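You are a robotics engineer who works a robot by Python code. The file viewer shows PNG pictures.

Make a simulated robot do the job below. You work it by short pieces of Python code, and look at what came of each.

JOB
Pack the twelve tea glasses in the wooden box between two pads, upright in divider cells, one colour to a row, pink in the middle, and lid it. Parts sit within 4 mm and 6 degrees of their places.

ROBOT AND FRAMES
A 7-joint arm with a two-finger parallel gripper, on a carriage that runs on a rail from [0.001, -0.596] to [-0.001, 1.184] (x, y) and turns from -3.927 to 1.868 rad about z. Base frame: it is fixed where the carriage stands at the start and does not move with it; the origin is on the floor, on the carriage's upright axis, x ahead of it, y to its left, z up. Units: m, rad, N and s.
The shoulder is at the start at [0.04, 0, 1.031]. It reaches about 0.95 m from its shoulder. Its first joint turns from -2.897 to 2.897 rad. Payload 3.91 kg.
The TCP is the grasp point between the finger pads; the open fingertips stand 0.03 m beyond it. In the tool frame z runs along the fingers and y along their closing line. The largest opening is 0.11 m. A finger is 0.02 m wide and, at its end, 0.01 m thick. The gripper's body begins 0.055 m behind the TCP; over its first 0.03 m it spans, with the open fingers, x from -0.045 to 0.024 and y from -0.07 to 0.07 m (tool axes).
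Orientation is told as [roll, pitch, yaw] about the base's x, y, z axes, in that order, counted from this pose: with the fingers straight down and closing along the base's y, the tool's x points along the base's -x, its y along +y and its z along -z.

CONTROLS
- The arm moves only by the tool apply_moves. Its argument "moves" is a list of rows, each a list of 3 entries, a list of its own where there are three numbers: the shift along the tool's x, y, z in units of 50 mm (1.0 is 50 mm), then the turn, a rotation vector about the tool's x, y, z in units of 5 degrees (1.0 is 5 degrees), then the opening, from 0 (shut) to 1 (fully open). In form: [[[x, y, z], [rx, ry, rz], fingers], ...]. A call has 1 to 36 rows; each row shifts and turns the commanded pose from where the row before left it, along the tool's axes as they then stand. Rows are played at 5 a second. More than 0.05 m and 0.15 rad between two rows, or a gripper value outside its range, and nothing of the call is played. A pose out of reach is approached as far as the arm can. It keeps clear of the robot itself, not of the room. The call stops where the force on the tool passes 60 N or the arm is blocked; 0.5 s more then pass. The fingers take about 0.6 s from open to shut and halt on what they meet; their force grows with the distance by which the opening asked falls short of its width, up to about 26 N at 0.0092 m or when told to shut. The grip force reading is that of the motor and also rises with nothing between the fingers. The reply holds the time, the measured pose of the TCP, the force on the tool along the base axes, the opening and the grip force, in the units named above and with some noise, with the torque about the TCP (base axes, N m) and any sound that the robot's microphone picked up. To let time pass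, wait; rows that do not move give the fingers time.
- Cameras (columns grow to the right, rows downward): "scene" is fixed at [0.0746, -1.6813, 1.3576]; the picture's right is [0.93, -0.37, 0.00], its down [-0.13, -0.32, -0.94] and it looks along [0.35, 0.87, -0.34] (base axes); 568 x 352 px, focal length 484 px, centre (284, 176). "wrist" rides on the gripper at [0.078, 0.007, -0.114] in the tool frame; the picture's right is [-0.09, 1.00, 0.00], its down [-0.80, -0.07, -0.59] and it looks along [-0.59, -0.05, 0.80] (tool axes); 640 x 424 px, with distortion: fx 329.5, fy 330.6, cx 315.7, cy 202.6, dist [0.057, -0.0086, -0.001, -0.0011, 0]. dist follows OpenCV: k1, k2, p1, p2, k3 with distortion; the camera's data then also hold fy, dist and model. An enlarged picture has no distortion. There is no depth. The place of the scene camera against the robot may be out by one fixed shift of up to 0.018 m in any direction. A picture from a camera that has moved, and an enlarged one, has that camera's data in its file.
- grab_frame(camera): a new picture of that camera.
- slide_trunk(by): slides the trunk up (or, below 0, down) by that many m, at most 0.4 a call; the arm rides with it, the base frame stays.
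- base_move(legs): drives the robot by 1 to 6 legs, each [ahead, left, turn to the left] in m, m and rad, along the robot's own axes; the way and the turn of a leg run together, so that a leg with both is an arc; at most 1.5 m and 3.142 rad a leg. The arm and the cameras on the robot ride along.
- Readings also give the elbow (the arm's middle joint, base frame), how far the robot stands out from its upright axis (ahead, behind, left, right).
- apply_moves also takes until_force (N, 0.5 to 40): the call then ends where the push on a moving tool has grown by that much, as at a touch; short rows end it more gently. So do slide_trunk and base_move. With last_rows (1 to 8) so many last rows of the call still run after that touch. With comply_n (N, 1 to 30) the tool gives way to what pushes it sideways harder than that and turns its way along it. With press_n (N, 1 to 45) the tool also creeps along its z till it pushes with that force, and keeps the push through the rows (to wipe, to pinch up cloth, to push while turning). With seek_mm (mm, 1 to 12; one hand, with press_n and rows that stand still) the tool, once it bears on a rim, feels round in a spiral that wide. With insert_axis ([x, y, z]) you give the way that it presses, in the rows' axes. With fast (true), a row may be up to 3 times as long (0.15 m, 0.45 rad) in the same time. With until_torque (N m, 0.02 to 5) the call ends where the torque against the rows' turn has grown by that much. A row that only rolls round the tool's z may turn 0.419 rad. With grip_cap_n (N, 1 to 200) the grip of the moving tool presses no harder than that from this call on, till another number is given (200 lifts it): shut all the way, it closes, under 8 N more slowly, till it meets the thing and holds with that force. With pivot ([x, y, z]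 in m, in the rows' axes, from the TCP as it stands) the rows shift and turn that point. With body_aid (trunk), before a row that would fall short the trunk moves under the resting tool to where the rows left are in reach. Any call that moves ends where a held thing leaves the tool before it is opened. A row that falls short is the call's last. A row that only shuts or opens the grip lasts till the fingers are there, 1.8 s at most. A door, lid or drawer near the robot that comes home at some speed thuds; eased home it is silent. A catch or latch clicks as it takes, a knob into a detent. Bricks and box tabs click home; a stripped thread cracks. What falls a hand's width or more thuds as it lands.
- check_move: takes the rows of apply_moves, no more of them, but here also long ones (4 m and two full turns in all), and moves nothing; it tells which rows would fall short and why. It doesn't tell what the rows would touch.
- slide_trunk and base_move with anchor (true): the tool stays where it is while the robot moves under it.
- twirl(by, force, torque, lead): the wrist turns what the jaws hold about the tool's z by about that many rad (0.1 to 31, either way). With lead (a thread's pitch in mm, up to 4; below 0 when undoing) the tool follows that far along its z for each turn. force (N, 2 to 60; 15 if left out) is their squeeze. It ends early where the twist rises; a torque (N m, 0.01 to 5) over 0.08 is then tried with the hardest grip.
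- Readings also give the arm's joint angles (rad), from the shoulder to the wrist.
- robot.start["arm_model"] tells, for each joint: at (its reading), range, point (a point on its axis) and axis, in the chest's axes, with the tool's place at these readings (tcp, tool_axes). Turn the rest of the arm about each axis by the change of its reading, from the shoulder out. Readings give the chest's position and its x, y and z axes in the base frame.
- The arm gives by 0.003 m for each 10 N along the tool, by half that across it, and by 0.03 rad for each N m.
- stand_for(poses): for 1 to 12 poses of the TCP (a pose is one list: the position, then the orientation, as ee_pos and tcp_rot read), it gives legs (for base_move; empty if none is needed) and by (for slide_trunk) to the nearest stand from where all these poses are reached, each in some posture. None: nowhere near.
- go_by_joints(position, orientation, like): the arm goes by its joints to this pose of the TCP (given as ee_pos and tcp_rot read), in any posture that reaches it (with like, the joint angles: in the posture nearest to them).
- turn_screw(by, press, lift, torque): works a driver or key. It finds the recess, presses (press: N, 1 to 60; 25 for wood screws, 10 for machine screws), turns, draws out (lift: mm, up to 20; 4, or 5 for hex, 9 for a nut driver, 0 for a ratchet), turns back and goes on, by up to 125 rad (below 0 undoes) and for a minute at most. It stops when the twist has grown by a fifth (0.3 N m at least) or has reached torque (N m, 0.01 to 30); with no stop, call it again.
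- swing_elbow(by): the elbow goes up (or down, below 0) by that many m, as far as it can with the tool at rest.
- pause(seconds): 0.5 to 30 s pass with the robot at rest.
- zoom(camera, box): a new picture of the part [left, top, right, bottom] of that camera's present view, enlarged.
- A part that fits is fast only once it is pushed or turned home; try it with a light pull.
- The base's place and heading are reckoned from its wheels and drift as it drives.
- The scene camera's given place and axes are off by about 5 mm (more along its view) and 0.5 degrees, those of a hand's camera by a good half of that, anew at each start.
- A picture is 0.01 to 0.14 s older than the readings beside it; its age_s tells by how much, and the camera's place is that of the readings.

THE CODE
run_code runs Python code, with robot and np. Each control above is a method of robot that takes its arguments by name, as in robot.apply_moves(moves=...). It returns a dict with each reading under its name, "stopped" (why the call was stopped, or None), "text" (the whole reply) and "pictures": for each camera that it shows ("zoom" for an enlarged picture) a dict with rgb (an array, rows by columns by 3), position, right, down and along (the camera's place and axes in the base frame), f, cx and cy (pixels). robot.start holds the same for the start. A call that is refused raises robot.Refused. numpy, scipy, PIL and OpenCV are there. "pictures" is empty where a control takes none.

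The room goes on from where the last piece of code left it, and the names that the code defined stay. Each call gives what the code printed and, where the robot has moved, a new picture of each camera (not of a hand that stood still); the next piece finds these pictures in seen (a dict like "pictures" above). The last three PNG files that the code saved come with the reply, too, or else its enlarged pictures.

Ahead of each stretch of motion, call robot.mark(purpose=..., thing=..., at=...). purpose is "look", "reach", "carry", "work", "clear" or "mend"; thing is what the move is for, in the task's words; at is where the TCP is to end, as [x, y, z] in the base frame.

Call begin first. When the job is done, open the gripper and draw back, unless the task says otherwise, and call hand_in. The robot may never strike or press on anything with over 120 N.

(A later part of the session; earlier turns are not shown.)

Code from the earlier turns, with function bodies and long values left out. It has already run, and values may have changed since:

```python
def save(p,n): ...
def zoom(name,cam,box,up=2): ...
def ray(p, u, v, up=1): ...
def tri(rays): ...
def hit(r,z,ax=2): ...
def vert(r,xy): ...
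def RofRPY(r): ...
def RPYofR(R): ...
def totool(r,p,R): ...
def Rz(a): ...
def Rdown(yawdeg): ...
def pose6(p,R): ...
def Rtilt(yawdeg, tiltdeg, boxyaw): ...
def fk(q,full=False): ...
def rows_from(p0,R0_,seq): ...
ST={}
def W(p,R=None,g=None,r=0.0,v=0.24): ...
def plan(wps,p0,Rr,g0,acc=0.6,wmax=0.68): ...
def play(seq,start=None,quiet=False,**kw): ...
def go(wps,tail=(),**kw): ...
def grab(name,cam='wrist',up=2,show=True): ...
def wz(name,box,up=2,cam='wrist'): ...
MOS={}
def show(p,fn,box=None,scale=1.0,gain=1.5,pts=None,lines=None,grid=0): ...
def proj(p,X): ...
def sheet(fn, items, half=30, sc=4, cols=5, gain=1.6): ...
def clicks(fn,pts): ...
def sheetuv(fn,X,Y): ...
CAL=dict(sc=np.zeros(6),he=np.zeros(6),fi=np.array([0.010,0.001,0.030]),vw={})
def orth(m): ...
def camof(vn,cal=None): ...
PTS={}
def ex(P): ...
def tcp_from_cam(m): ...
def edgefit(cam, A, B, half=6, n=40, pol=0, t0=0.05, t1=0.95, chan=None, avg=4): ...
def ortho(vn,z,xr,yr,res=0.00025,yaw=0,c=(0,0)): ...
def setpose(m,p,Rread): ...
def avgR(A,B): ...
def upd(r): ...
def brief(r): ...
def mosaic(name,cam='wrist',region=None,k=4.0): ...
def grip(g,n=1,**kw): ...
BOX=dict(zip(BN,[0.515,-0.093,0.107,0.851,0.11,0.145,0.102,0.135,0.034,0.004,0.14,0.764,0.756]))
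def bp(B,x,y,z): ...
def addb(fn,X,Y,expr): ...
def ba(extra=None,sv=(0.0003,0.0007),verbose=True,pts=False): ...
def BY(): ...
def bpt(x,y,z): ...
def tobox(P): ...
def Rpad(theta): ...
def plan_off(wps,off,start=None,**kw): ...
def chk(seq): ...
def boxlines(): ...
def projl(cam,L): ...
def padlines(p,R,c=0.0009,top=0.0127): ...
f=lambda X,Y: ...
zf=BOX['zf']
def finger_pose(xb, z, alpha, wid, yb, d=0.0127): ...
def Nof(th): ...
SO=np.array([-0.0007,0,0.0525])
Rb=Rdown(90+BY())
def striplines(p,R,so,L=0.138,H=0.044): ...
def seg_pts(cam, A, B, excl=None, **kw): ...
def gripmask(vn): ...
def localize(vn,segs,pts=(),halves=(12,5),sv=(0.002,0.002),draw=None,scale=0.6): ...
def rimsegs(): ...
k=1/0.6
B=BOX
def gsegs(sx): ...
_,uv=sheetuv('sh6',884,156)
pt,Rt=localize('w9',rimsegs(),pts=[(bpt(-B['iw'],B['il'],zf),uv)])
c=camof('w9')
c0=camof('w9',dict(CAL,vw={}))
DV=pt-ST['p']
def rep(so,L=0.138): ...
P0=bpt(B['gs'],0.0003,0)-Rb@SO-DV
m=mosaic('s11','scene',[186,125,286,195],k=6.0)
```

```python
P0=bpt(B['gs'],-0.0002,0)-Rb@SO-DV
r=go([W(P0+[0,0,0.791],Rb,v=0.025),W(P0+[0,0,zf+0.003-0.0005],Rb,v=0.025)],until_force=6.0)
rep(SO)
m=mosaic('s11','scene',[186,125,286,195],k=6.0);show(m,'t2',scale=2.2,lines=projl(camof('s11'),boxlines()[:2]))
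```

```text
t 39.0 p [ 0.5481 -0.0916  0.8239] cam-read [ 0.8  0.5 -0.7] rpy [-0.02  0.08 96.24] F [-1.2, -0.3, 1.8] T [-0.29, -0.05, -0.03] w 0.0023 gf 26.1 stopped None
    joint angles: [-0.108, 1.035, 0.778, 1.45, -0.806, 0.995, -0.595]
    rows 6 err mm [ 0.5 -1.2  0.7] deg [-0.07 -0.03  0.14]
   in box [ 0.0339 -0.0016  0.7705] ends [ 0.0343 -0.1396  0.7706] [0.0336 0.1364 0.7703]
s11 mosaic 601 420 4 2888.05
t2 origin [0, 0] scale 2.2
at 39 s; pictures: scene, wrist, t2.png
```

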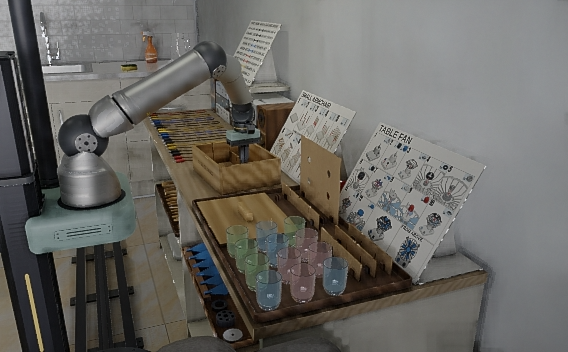

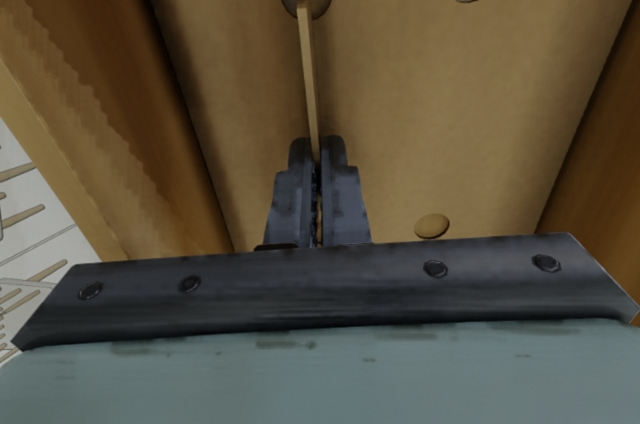

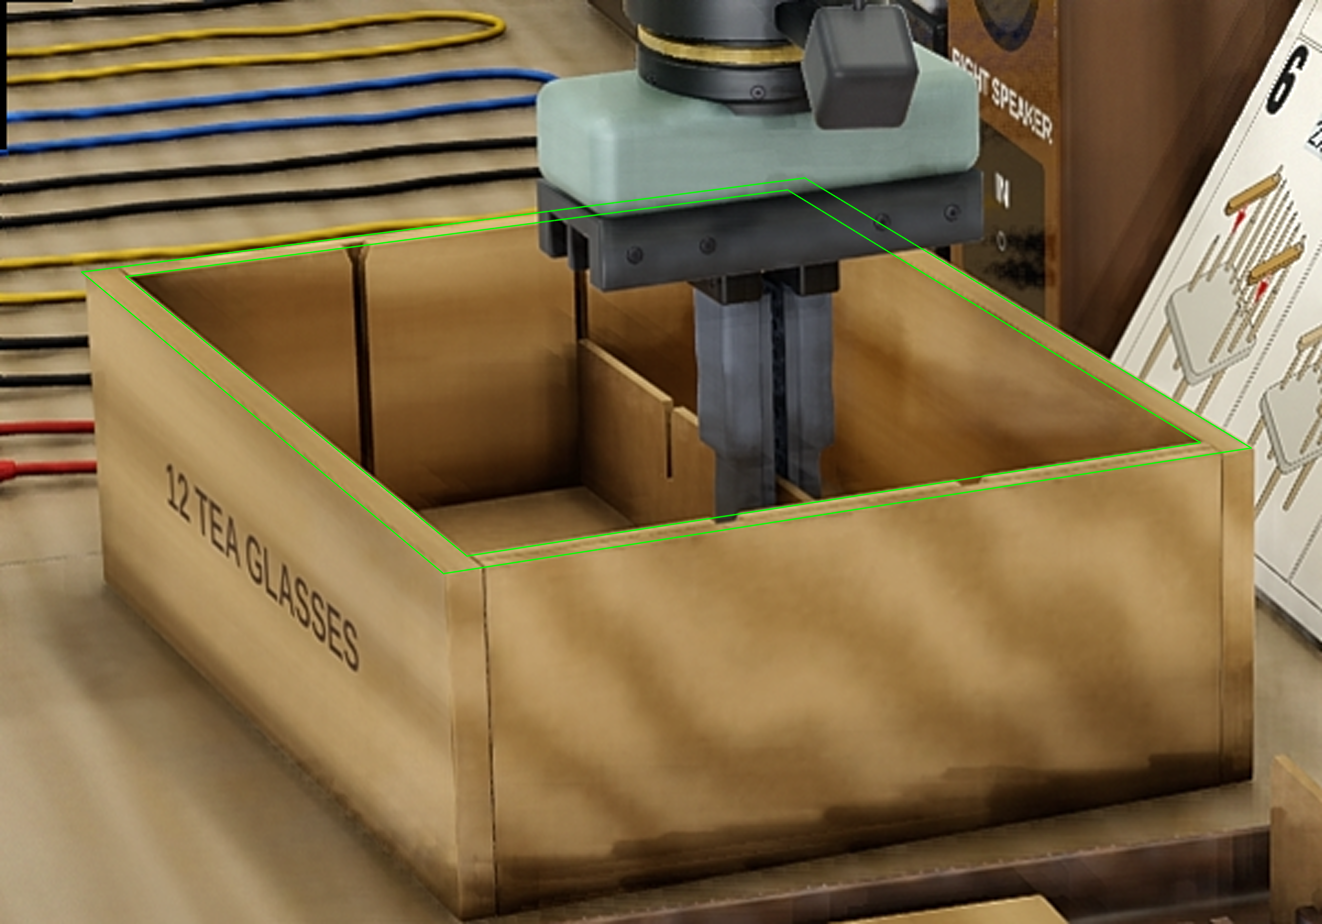

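```python
c=camof('w3');print('pad2 top',[hit(ray(c,*uv),0.962) for uv in [(34,10),(62,10),(190,640),(212,640)]])
c=camof('w8');print('pad2 foot',hit(ray(c,163,10),0.765),hit(ray(c,262,540),0.765))
robot.mark(purpose='clear',thing='first long divider',at=[float(ST['p'][0]),float(ST['p'][1]),0.92])
grip(0.17)
Rs2=Rtilt(90,3,0)
robot.mark(purpose='reach',thing='second long divider',at=[0.6055,-0.4652,0.8187])
p=ST['p']
r=go([W([p[0],p[1],0.925],r=0.045),W([0.596,-0.4652,0.905],Rs2,0.23,r=0.045),W([0.6015,-0.4652,0.8187],v=0.1)])
m=mosaic('w12',region=[200,0,480,285]);show(m,'t2')
m=mosaic('s12','scene',[260,125,355,235],k=6.0);show(m,'t1',scale=1.6)
```

```text
pad2 top [array([ 0.6672, -0.5318,  0.962 ]), array([ 0.665 , -0.5316,  0.962 ]), array([ 0.6673, -0.4739,  0.962 ]), array([ 0.6649, -0.4737,  0.962 ])]
pad2 foot [ 0.6057 -0.5278  0.765 ] [ 0.6061 -0.4666  0.765 ]
t 39.5 p [ 0.5478 -0.0908  0.8233] cam-read [ 1.9 -1.7 -0.7] rpy [-0.27 -0.2  96.24] F [-0.1, 0.0, 0.5] T [-0.03, -0.03, 0.05] w 0.018 gf 0.1 stopped None
    mean force: [-0.37, 0.2, 0.72]
    joint angles: [-0.105, 1.033, 0.778, 1.459, -0.81, 0.983, -0.593]
    rows 1 err mm [-0.3  0.8 -0.6] deg [ 0.31 -0.22 -0.  ]
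t 42.8 p [ 0.603  -0.4637  0.8178] cam-read [-0.1 -2.1 -1.4] rpy [-2.9  -0.08 90.16] F [0.4, -0.1, -0.5] T [-0.01, 0.01, 0.01] w 0.025 gf 0.1 stopped None
    joint angles: [0.595, 0.944, 0.756, 1.665, -0.843, 0.829, -1.056]
    rows 14 err mm [ 1.5  1.5 -0.9] deg [0.08 0.1  0.16]
w12 mosaic 1119 1128 6 1326.3000000000002
t2 origin [0, 0] scale 1.0
s12 mosaic 571 658 6 2884.9
t1 origin [0, 0] scale 1.6
at 43 s; pictures: scene, wrist, t2.png, t1.png
```

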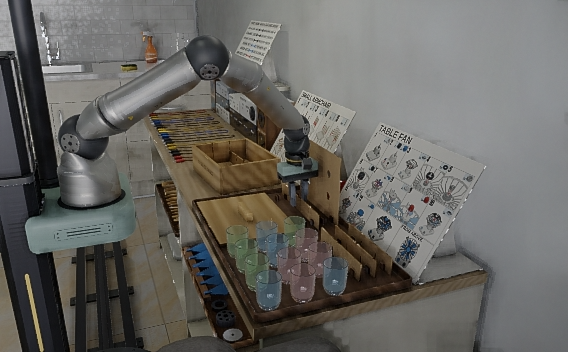

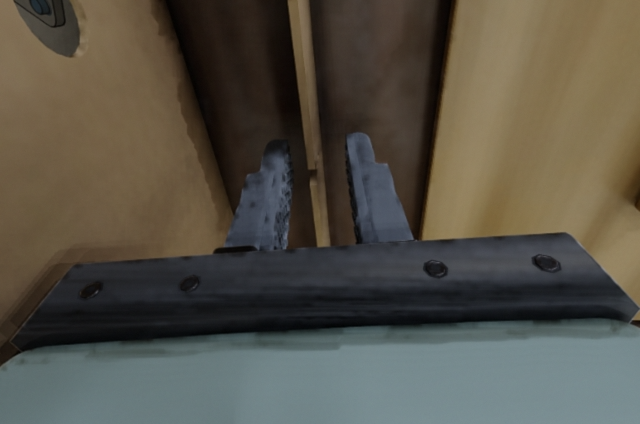

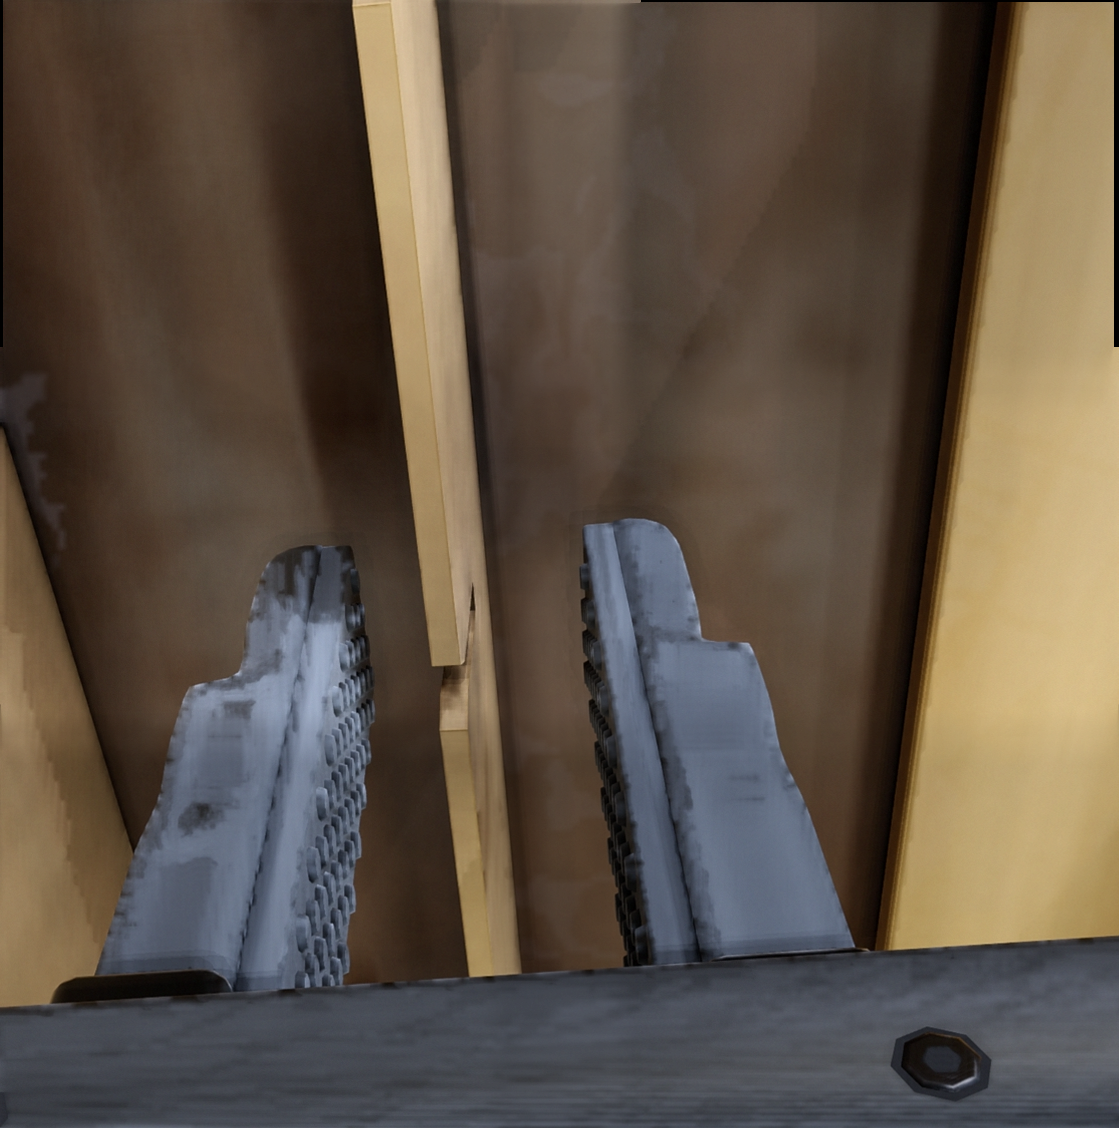

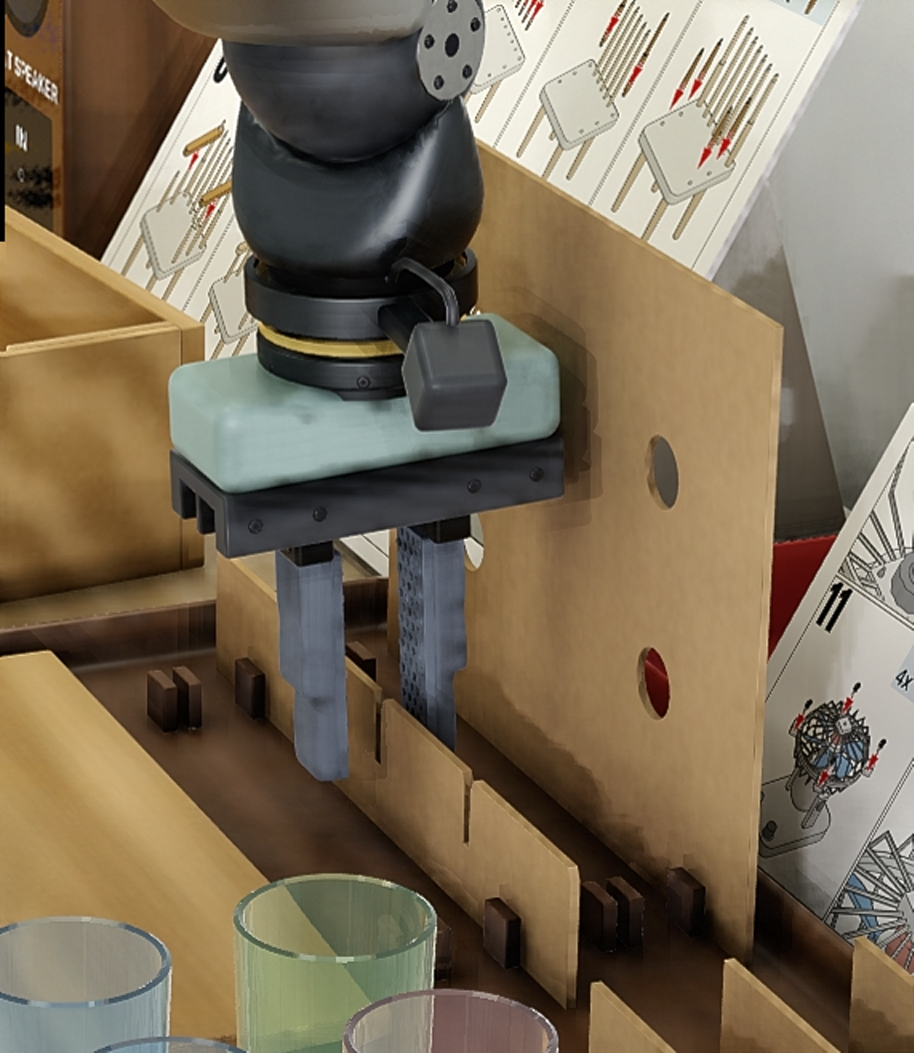

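```python
c=camof('w12');p,R=MOS['w12']['tcp']
for uv in [(373,5),(445,666),(454,730),(481,970)]:
    X=hit(ray(c,*uv),0.8087);print('  ',uv,X,(R.T@(X-p)*1e3).round(1))
print('pad foot',hit(ray(c,3,427),0.765),hit(ray(c,128,840),0.765))
```

```text
(373, 5) [ 0.6059 -0.5282  0.8087] [64.5 -2.2  9.1]
   (445, 666) [ 0.6061 -0.4687  0.8087] [ 5.  -2.6  9.2]
   (454, 730) [ 0.6059 -0.4606  0.8087] [-3.1 -2.5  9.2]
   (481, 970) [ 0.6059 -0.4248  0.8087] [-38.8  -2.6   9.3]
pad foot [ 0.6651 -0.4815  0.765 ] [ 0.6653 -0.4133  0.765 ]
at 43 s; pictures: none, as the robot has not moved
```

```python
p=np.array([0.6055,-0.4649,0.8178]);Rq=Rtilt(90.05,1.5,0)
play([(p,Rq,0.15),(p,Rq,0.0),(p,Rq,0.0),(p,Rq,0.0)])
SO=np.array([0.0,0,0.0535])
P=bpt(-BOX['gs']+0.001,0,BOX['zr']+0.006)-Rb@SO
robot.mark(purpose='carry',thing='second long divider',at=[float(x) for x in bpt(-BOX['gs'],0,zf+0.003)-Rb@SO])
p=ST['p']
r=go([W([p[0]-0.0006,p[1],0.842],r=0.008,v=0.08),W([p[0]-0.02,p[1],0.935],r=0.05),W(P+[0,0,0.022],Rb,r=0.018),W(P,v=0.06)])
m=mosaic('w13')
m=mosaic('s13','scene',[186,125,286,195],k=6.0)
show(m,'t3',scale=2.2,lines=projl(camof('s13'),boxlines()[:2]+striplines(ST['p'],ST['R'],SO)))
pt,Rt=localize('w13',rimsegs(),draw='t1')
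print(tobox(pt+Rt@SO),np.degrees(RPYofR(Rt)))
```

```text
t 43.7 p [ 0.6057 -0.4657  0.8174] cam-read [-0.2 -0.7 -0.2] rpy [-1.29  0.07 90.17] F [-2.6, 0.2, 0.0] T [0.05, 0.14, 0.0] w 0.0021 gf 25.8 stopped None
    mean force: [-1.78, 0.64, 0.26]
    joint angles: [0.59, 0.96, 0.759, 1.634, -0.826, 0.871, -1.079]
    rows 4 err mm [ 0.2 -0.8 -0.4] deg [-0.07  0.21  0.12]
t 46.7 p [ 0.4827 -0.0955  0.912 ] cam-read [ 0.4 -1.8  0.1] rpy [-0.27  0.03 95.84] F [0.2, 0.4, -0.7] T [-0.02, 0.0, -0.02] w 0.0021 gf 25.7 stopped None
    joint angles: [-0.038, 0.794, 0.878, 1.67, -0.703, 1.018, -0.524]
    rows 13 err mm [1.  0.8 1.4] deg [ 0.   -0.27 -0.26]
w13 mosaic 2524 1138 15 1336.9
s13 mosaic 601 420 4 2888.05
t3 origin [0, 0] scale 2.2
w13 corr [ 0.02  0.   -0.73  1.35  0.7  -1.72] sd [0.34 1.99 0.19 2.02 2.27 1.5 ] res [(-1.1, 1.7, 22), (0.8, 1.2, 23), (-1.4, 0.1, 21), (1.4, 0.5, 21)]
t1 origin [0, 0] scale 0.6
[-0.0313  0.0007  0.8578] [-0.239  -0.054  95.7455]
at 47 s; pictures: scene, wrist, t3.png, t1.png
```

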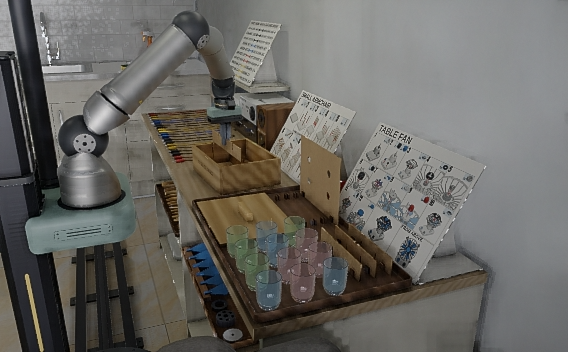

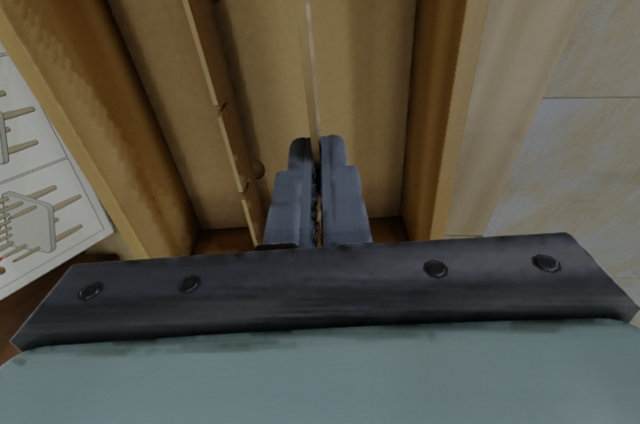

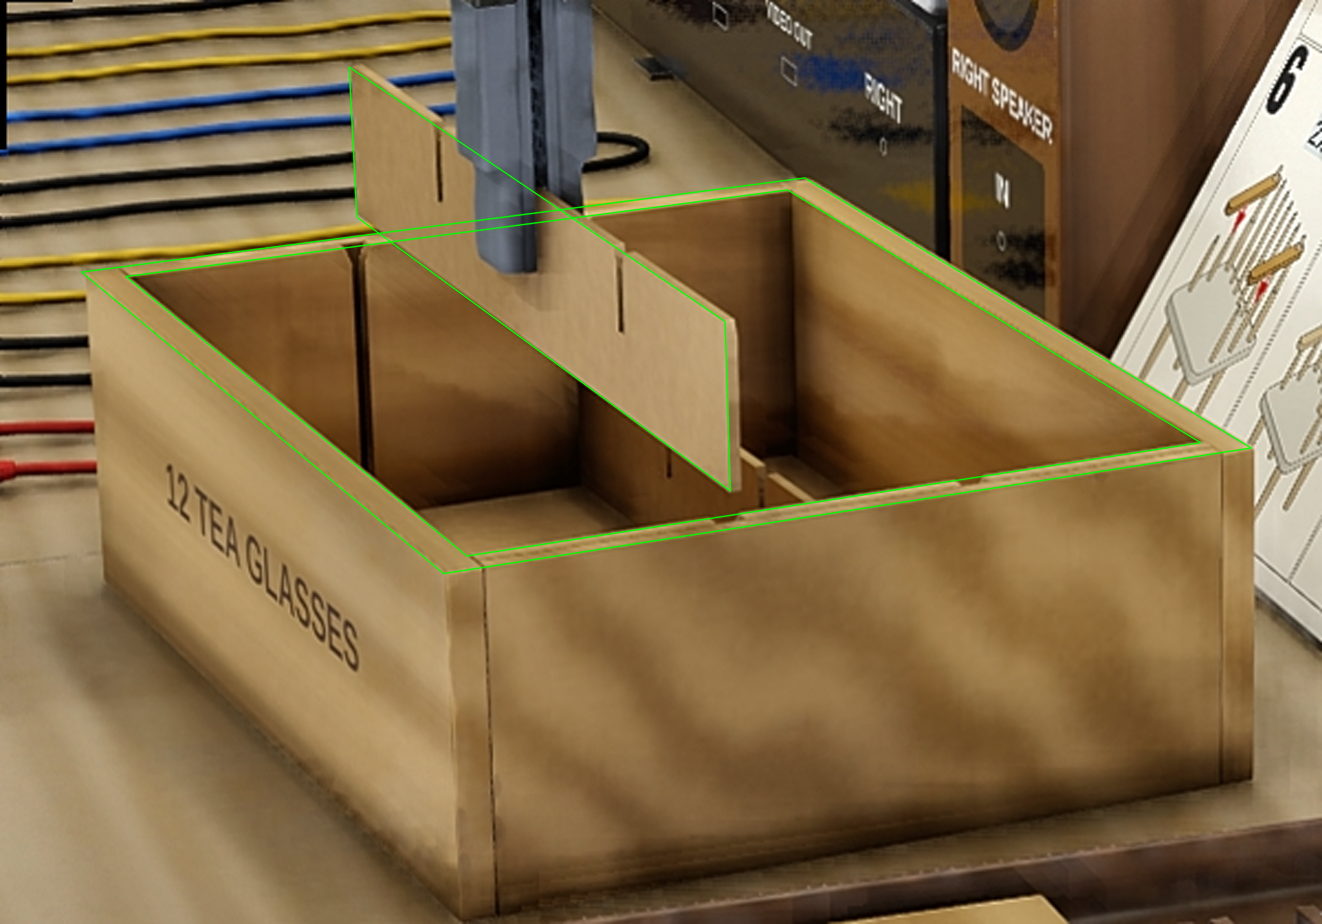

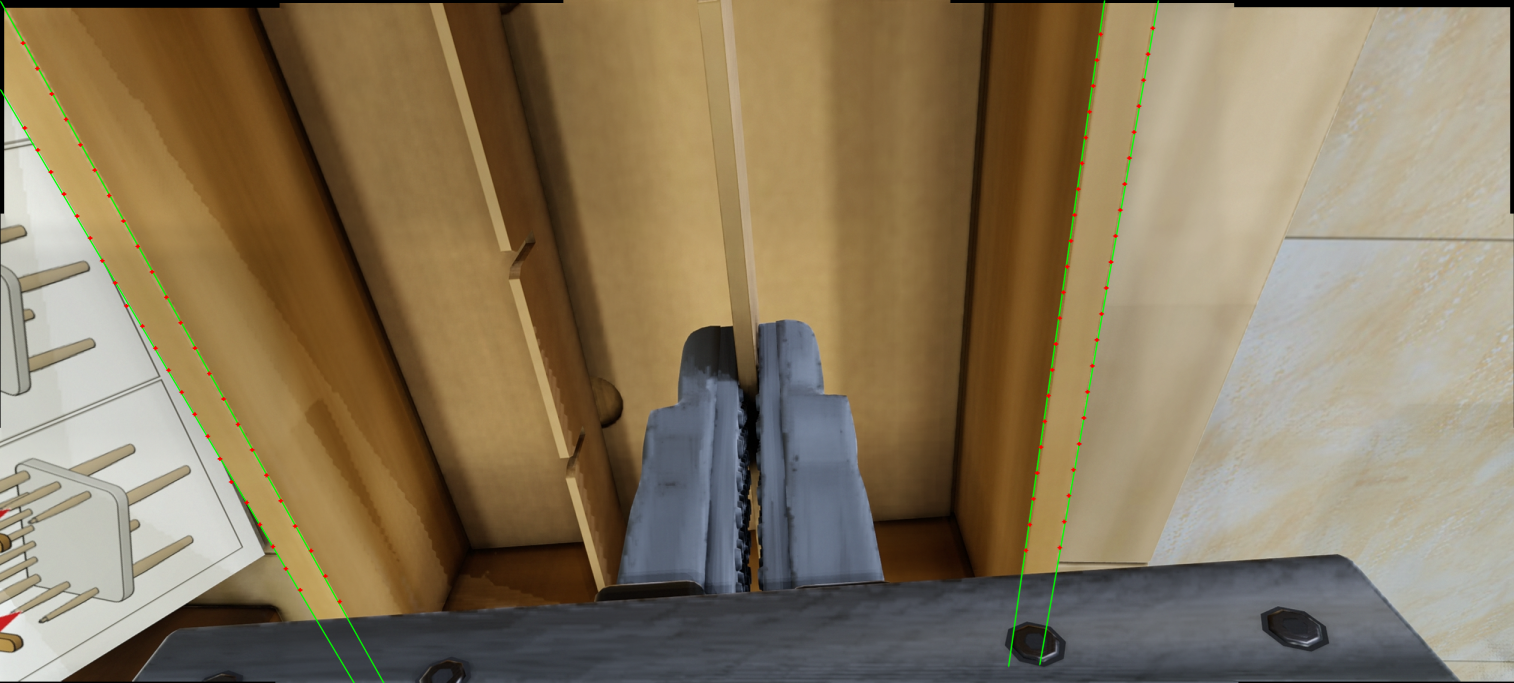

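```python
sheet('sh7',[('w13','NW',(951*k,516*k)),('w13','NE',(471*k,548*k)),('w13','s0',(512*k,264*k)),('w13','s1',(570*k,466*k)),('w13','held',(710*k,12*k))],half=40,sc=3,cols=5)
```

```text
at 47 s; pictures: sh7.png
```

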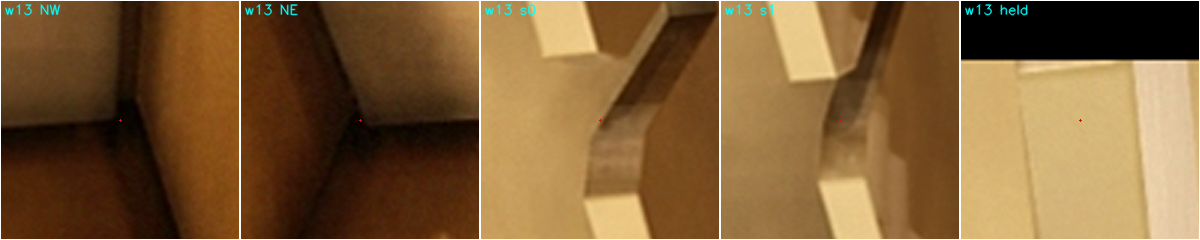

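```python
PADNW=lambda:bpt(-0.0983,0.1338,zf+0.003);PADNE=lambda:bpt(0.0986,0.1337,zf+0.003)
pt,Rt=localize('w13',rimsegs(),pts=[(PADNW(),sheetuv('sh7',116,119)[1]),(PADNE(),sheetuv('sh7',369,125)[1])])
c=camof('w13')
for X,Y in [(571,55),(612,196),(813,79),(842,180)]: print(tobox(hit(ray(c,*sheetuv('sh7',X,Y)[1]),zf+0.003+0.045)))
c0=camof('w13',dict(CAL,vw={}));sl=hit(totool(ray(c0,*sheetuv('sh7',1078,69)[1]),*MOS['w13']['tcp']),0.0088);print('slot',sl*1e3)
SO=np.array([sl[0]-0.063,0,0.0535]);DV=pt-ST['p'];DR=Rt@ST['R'].T
print(tobox(pt+Rt@SO),np.degrees(RPYofR(Rt)))
```

```text
w13 corr [ 0.01 -0.11 -0.73  2.06  0.52 -1.66] sd [0.24 0.6  0.16 2.04 1.86 1.18] res [(-1.0, 1.4, 22), (0.9, 1.1, 23), (-1.4, 0.1, 21), (1.4, 0.5, 21), (0.5, 0.7, 2), (-0.3, 1.1, 2)]
[ 0.0335 -0.0049  0.8152]
[0.0334 0.0029 0.8152]
[0.0336 0.0618 0.8152]
[0.0336 0.0696 0.8152]
slot [64.5867  0.0707  8.8   ]
[-0.0313 -0.001   0.8578] [-0.2533 -0.0936 95.7492]
at 47 s; pictures: none, as the robot has not moved
```

```python
Rc=Rdown(90+BY()+0.09)
def rep(so,L=0.138):
    p=ST['p']+DV;R=Rz(np.radians(-0.09))@ST['R'];print('   in box',tobox(p+R@so),'ends',tobox(p+R@(so+[L,0,0])),tobox(p+R@(so-[L,0,0])))
P0=bpt(-B['gs'],-0.0005,0)-Rc@SO-DV
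r=go([W(P0+[0,0,B['zr']+0.002],Rc,v=0.025),W(P0+[0,0,B['zr']-0.012],v=0.025)],until_force=4.0)
rep(SO)
m=mosaic('s14','scene',[186,125,286,195],k=6.0);show(m,'t2',scale=1.8)
```

```text
t 47.9 p [ 0.482  -0.0966  0.8904] cam-read [-0.1 -0.2  0.1] rpy [-0.18 -0.05 96.32] F [-0.8, 0.5, -1.2] T [-0.02, 0.01, 0.01] w 0.0021 gf 26.0 stopped None
    joint angles: [-0.051, 0.817, 0.853, 1.689, -0.728, 0.979, -0.513]
    rows 4 err mm [ 1.4 -1.4 -3. ] deg [ 0.07 -0.18  0.13]
   in box [-0.0322 -0.002   0.8362] ends [-0.0319 -0.14    0.8361] [-0.0325  0.136   0.8363]
s14 mosaic 601 420 4 2888.05
t2 origin [0, 0] scale 1.8
at 48 s; pictures: scene, wrist, t2.png
```

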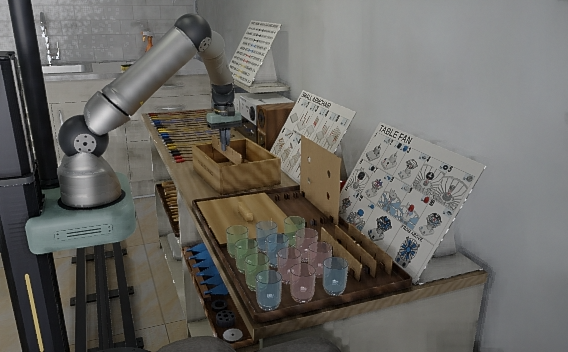

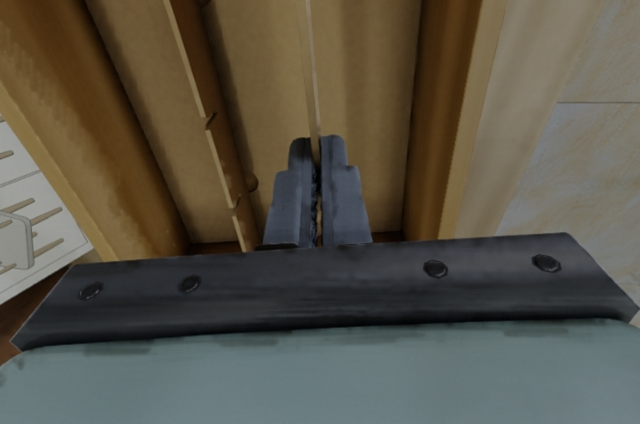

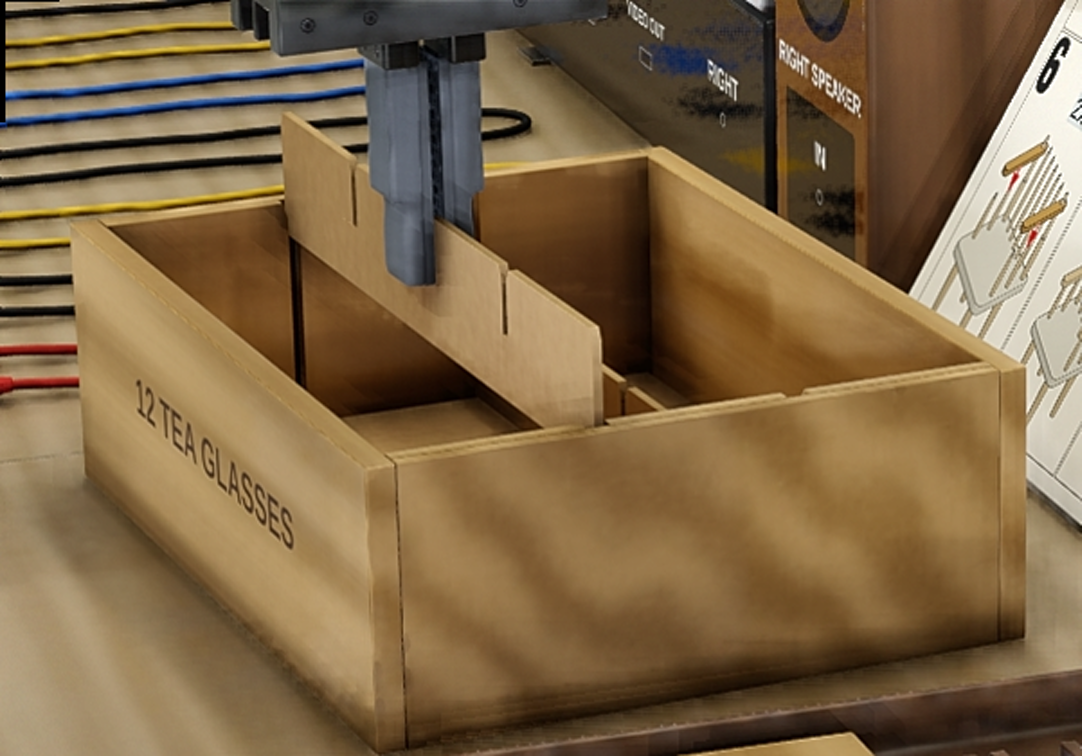

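```python
m=mosaic('w14')
def slotsegs(x,y0,ztop): # mouth edges across the strip's top
    return [(bpt(x-0.001,y0+d,ztop),bpt(x+0.001,y0+d,ztop),0) for d in(-0.004,0.004)]
def padseg(): return [(bpt(-0.095,0.1338,zf+0.003),bpt(0.095,0.1337,zf+0.003),0)]
pt,Rt=localize('w14',rimsegs()+padseg(),draw='t1')
print(tobox(pt+Rt@SO),np.degrees(RPYofR(Rt)))
```

```text
w14 mosaic 2524 1138 15 1336.9
w14 corr [-1.22  0.14  0.38  1.77  0.25  1.62] sd [0.21 0.67 0.17 2.24 1.93 1.68] res [(-1.3, 1.0, 21), (0.8, 0.3, 22), (-0.8, 1.4, 21), (1.3, 3.0, 21), (0.1, 0.9, 7)]
t1 origin [0, 0] scale 0.6
[-0.0334 -0.0015  0.8373] [-0.181  -0.1515 96.415 ]
at 48 s; pictures: t1.png
```

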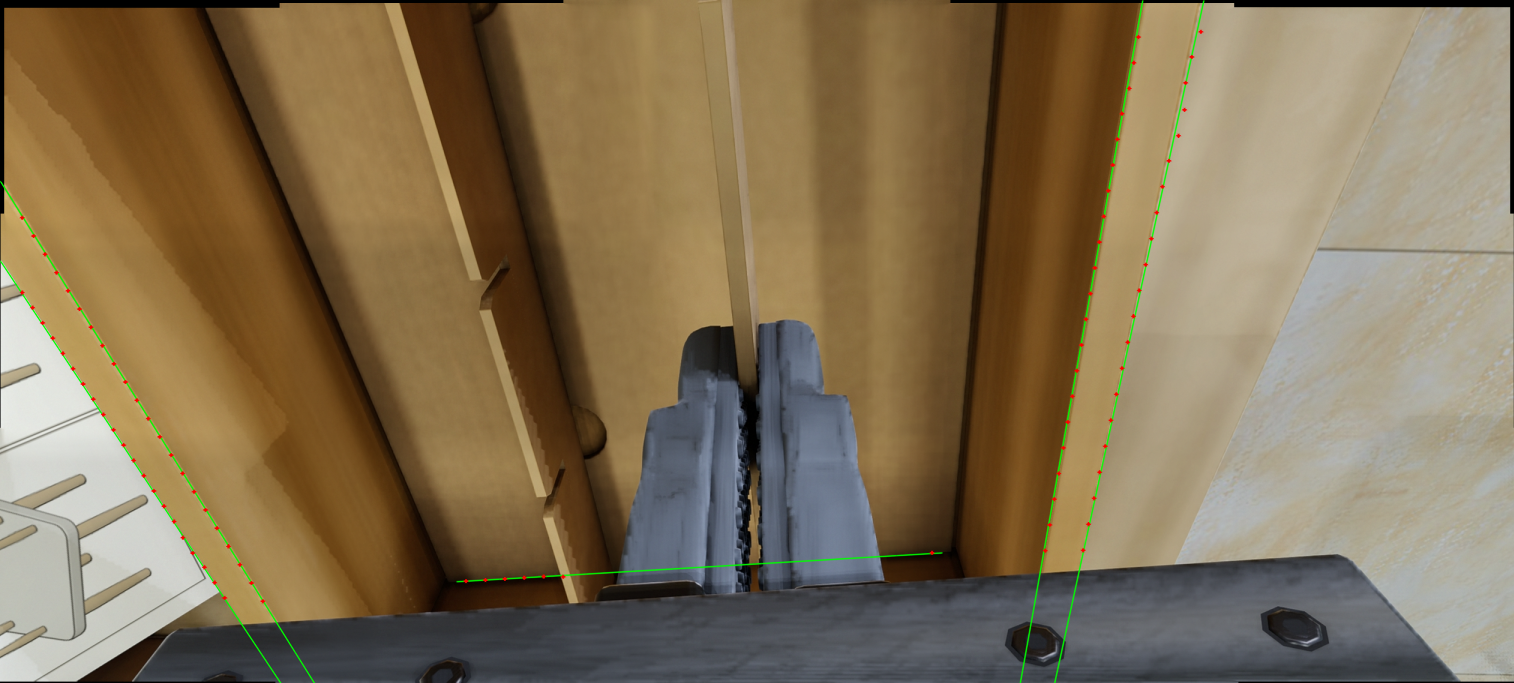

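```python
def rel(pt,Rt):
    # use a vision pose as the start of the next move
    ST['p'],ST['R']=np.array(pt),Rt
rel(pt,Rt)
Rc=Rdown(90+BY()+0.08)
P0=bpt(-B['gs'],-0.0007,0)-Rc@SO
r=go([W(P0+[0,0,0.825],Rc,v=0.04),W(P0+[0,0,zf+0.003-0.001],Rc,v=0.04)],until_force=6.0)
m=mosaic('s15','scene',[186,125,286,195],k=6.0);show(m,'t2',scale=1.8,lines=projl(camof('s15'),boxlines()[:2]))
```

```text
t 50.9 p [ 0.4793 -0.0952  0.8255] cam-read [ 1.5 -1.6  0.8] rpy [ 0.2   0.04 96.2 ] F [1.8, 1.2, -0.5] T [0.0, -0.06, 0.05] w 0.0021 gf 26.0 stopped None
    joint angles: [-0.096, 0.922, 0.782, 1.7, -0.815, 0.881, -0.454]
    rows 9 err mm [-1.3  0.3  2.8] deg [-0.07  0.19  0.02]
s15 mosaic 601 420 4 2888.05
t2 origin [0, 0] scale 1.8
at 51 s; pictures: scene, wrist, t2.png
```

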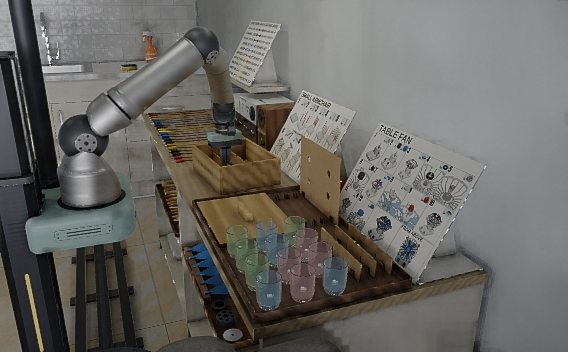

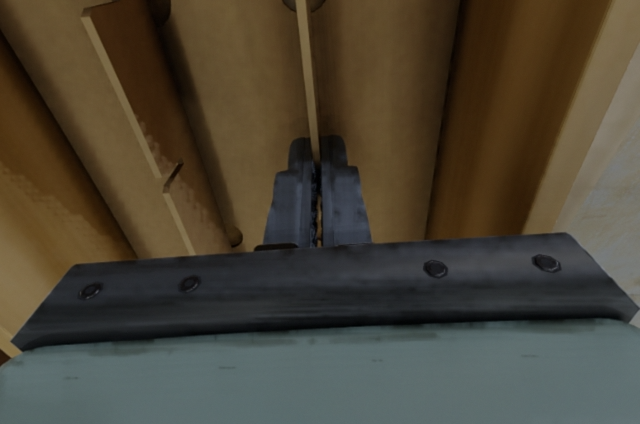

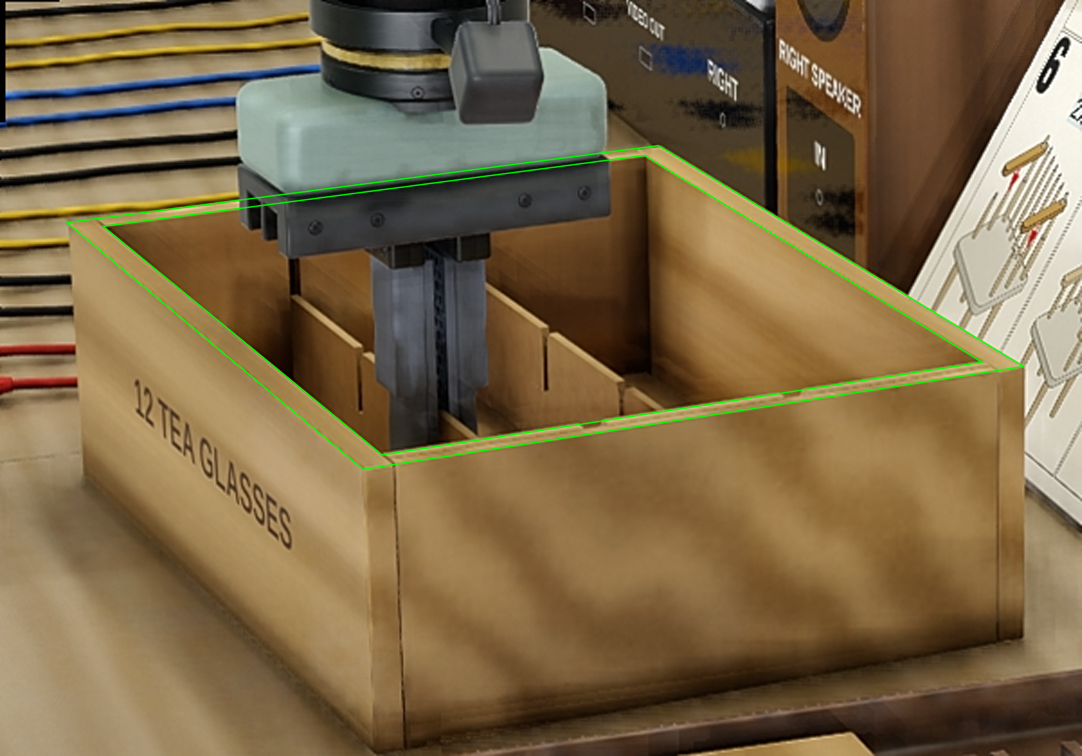

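```python
c1,cs1=camof('w1'),camof('s1')
for a,b in [((113,397),(1175,1068)),((322,498),(1107,768))]: print(tri([ray(c1,*a,0.6),ray(cs1,*b)]))
print([hit(ray(camof('s2'),*uv),0.8086) for uv in [(708,931),(777,919),(844,908)]],[PTS[n] for n in('s1S','s2S','s3S')])
robot.mark(purpose='clear',thing='second long divider',at=[float(ST['p'][0]),float(ST['p'][1]),0.92])
grip(0.17)
robot.mark(purpose='reach',thing='first short divider',at=[0.580,-0.771,0.8187])
p=ST['p']
r=go([W([p[0],p[1],0.925],r=0.045),W([0.5795,-0.771,0.905],Rdown(90),0.19,r=0.04),W([0.5795,-0.771,0.8187],v=0.1)])
m=mosaic('w16',region=[200,0,480,285]);show(m,'t2')
m=mosaic('s16','scene',[300,195,405,295],k=6.0);show(m,'t1',scale=1.8)
```

```text
(array([ 0.6945, -0.9212,  0.7666]), [0.0042, 0.0042])
(array([ 0.7047, -0.7927,  0.8215]), [0.0388, 0.0388])
[array([ 0.5801, -0.6723,  0.8086]), array([ 0.6201, -0.6724,  0.8086]), array([ 0.6594, -0.6731,  0.8086])] [array([ 0.5806, -0.8699,  0.8079]), array([ 0.6208, -0.87  ,  0.8078]), array([ 0.661 , -0.8698,  0.8078])]
t 51.5 p [ 0.4791 -0.095   0.825 ] cam-read [ 1.3 -1.6  0.8] rpy [ 0.13  0.05 96.21] F [-0.3, -0.5, -0.5] T [0.02, 0.02, -0.01] w 0.0181 gf 0.1 stopped None
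    mean force: [0.35, 0.3, -0.74]
    joint angles: [-0.098, 0.923, 0.78, 1.7, -0.815, 0.88, -0.452]
    rows 1 err mm [-0.2  0.2 -0.5] deg [ 0.01 -0.07  0.01]
t 56.2 p [ 0.5777 -0.7717  0.8194] cam-read [ 1.  -2.6 -0.1] rpy [-0.11  0.14 90.08] F [0.7, -0.1, -0.2] T [-0.02, 0.02, 0.0] w 0.0207 gf 0.1 stopped None
    joint angles: [0.977, 1.112, 0.752, 1.258, -0.78, 1.059, -1.714]
    rows 21 err mm [-1.8 -0.7  0.7] deg [-0.14 -0.11  0.08]
w16 mosaic 1119 1128 6 1326.3000000000002
t2 origin [0, 0] scale 1.0
s16 mosaic 631 599 4 2888.05
t1 origin [0, 0] scale 1.8
at 56 s; pictures: scene, wrist, t2.png, t1.png
```

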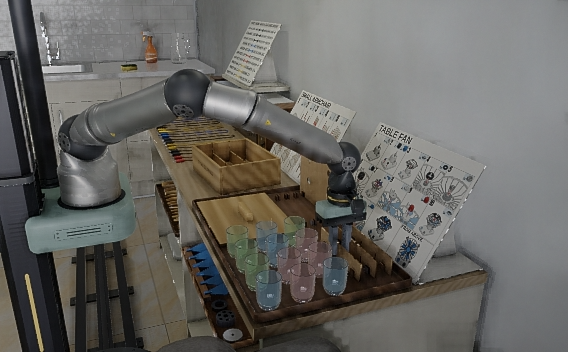

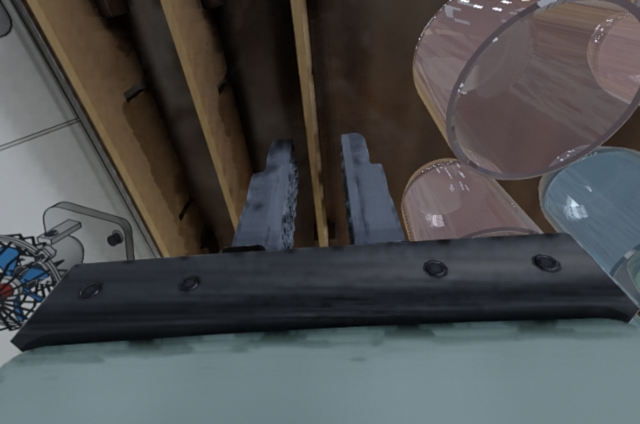

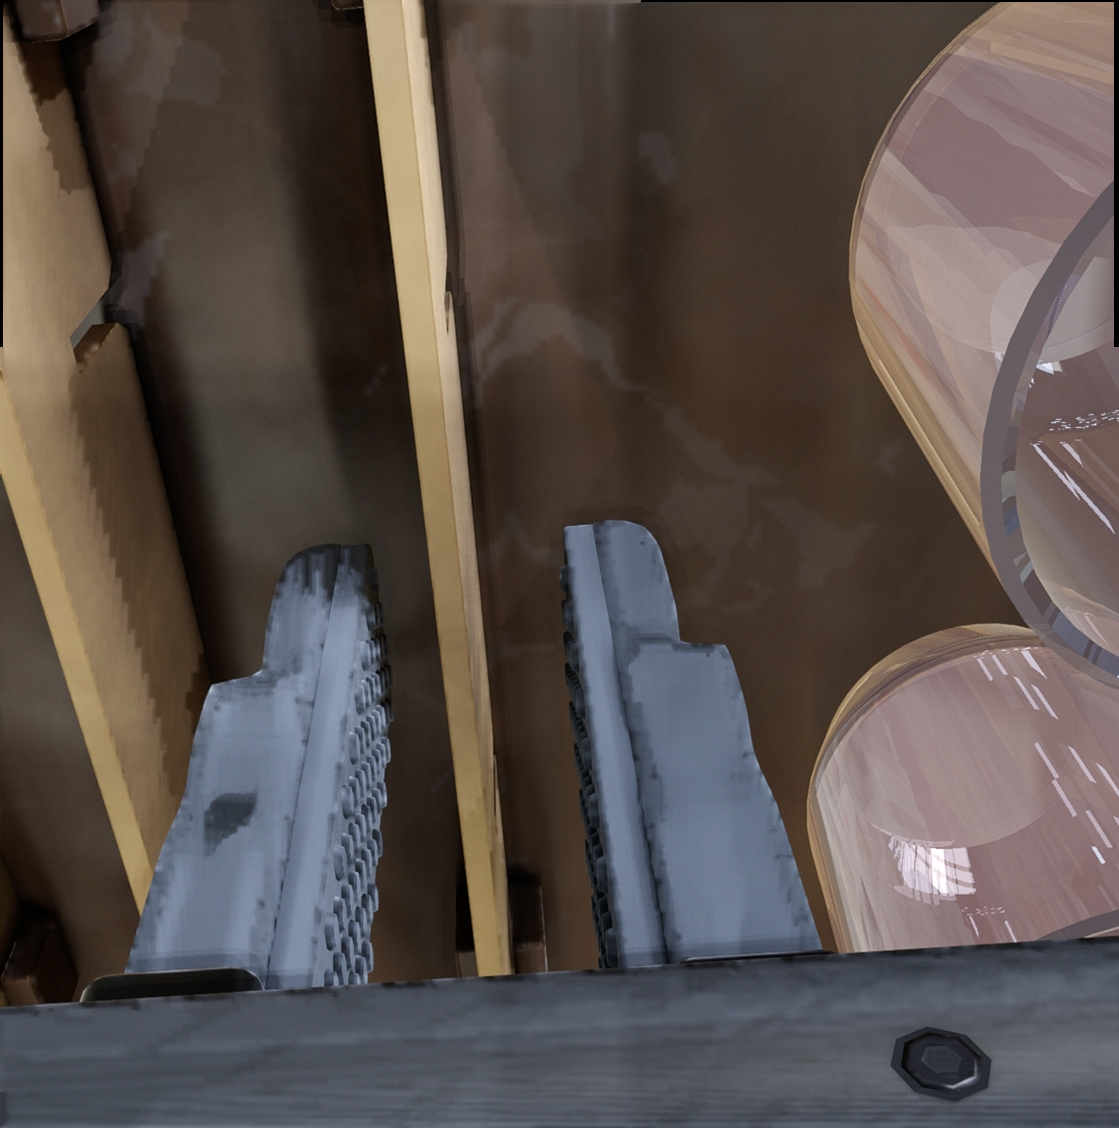

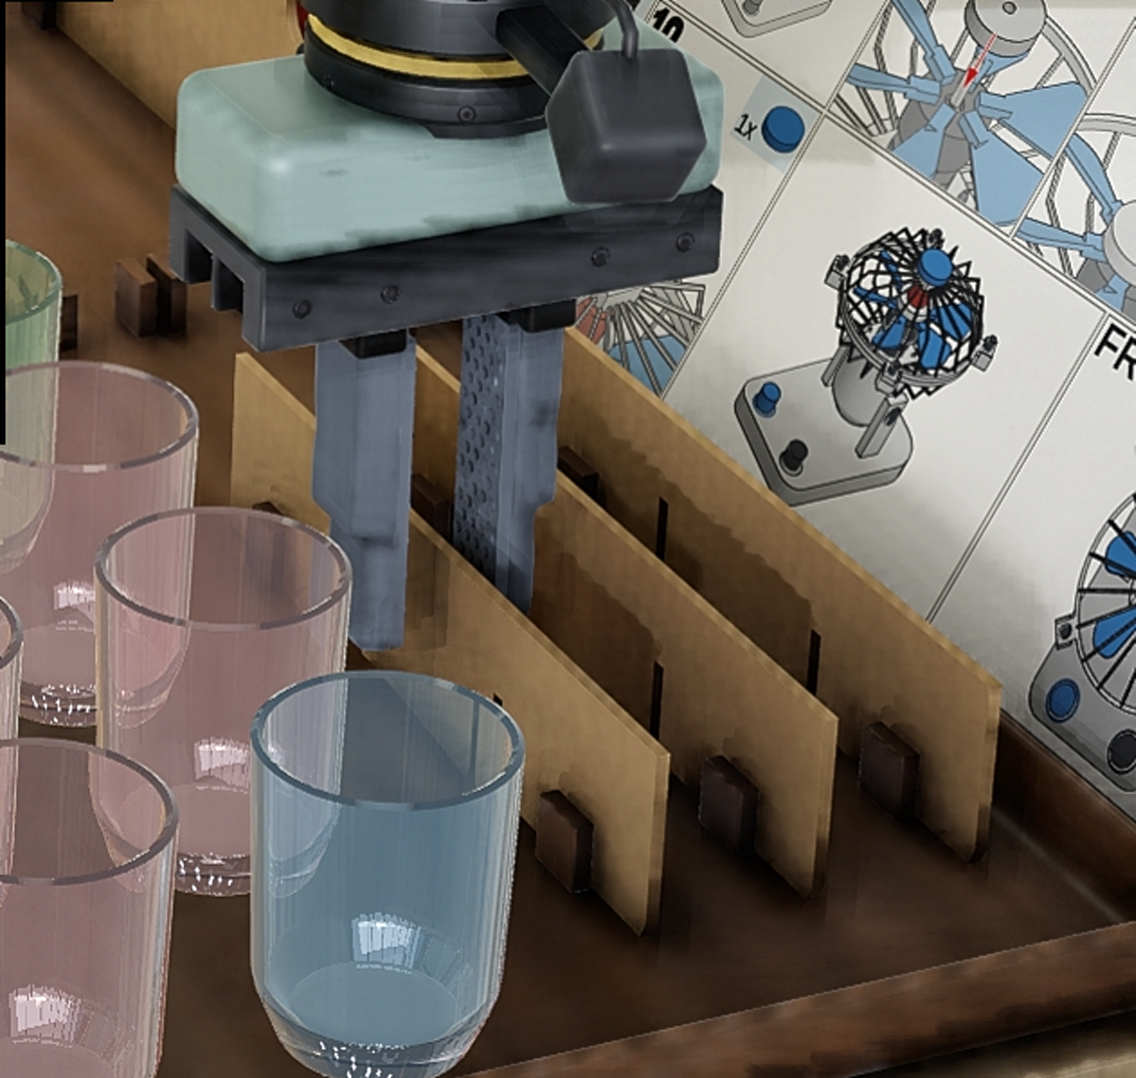

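```python
m=mosaic('w16')
show(m,'t1',[250,200,1400,950],1.1,gain=2.0)
c=camof('w16');p,R=m['tcp']
off=np.array([m['cx']-0,m['cy']])
sheet('sh8',[('w16','a',proj(c,[0.5785,-0.8045,0.775])[0]),('w16','b',proj(c,[0.5785,-0.7375,0.775])[0]),('w16','c',proj(c,[0.6185,-0.8045,0.775])[0]),('w16','d',proj(c,[0.6585,-0.8045,0.775])[0]),('w16','e',proj(c,[0.6585,-0.7375,0.775])[0]),('w16','top',proj(c,[0.58,-0.771,0.8086])[0])],half=65,sc=3,cols=3)
```

```text
w16 mosaic 2524 1138 15 1336.9
t1 origin [250, 200] scale 1.1
at 56 s; pictures: t1.png, sh8.png
```

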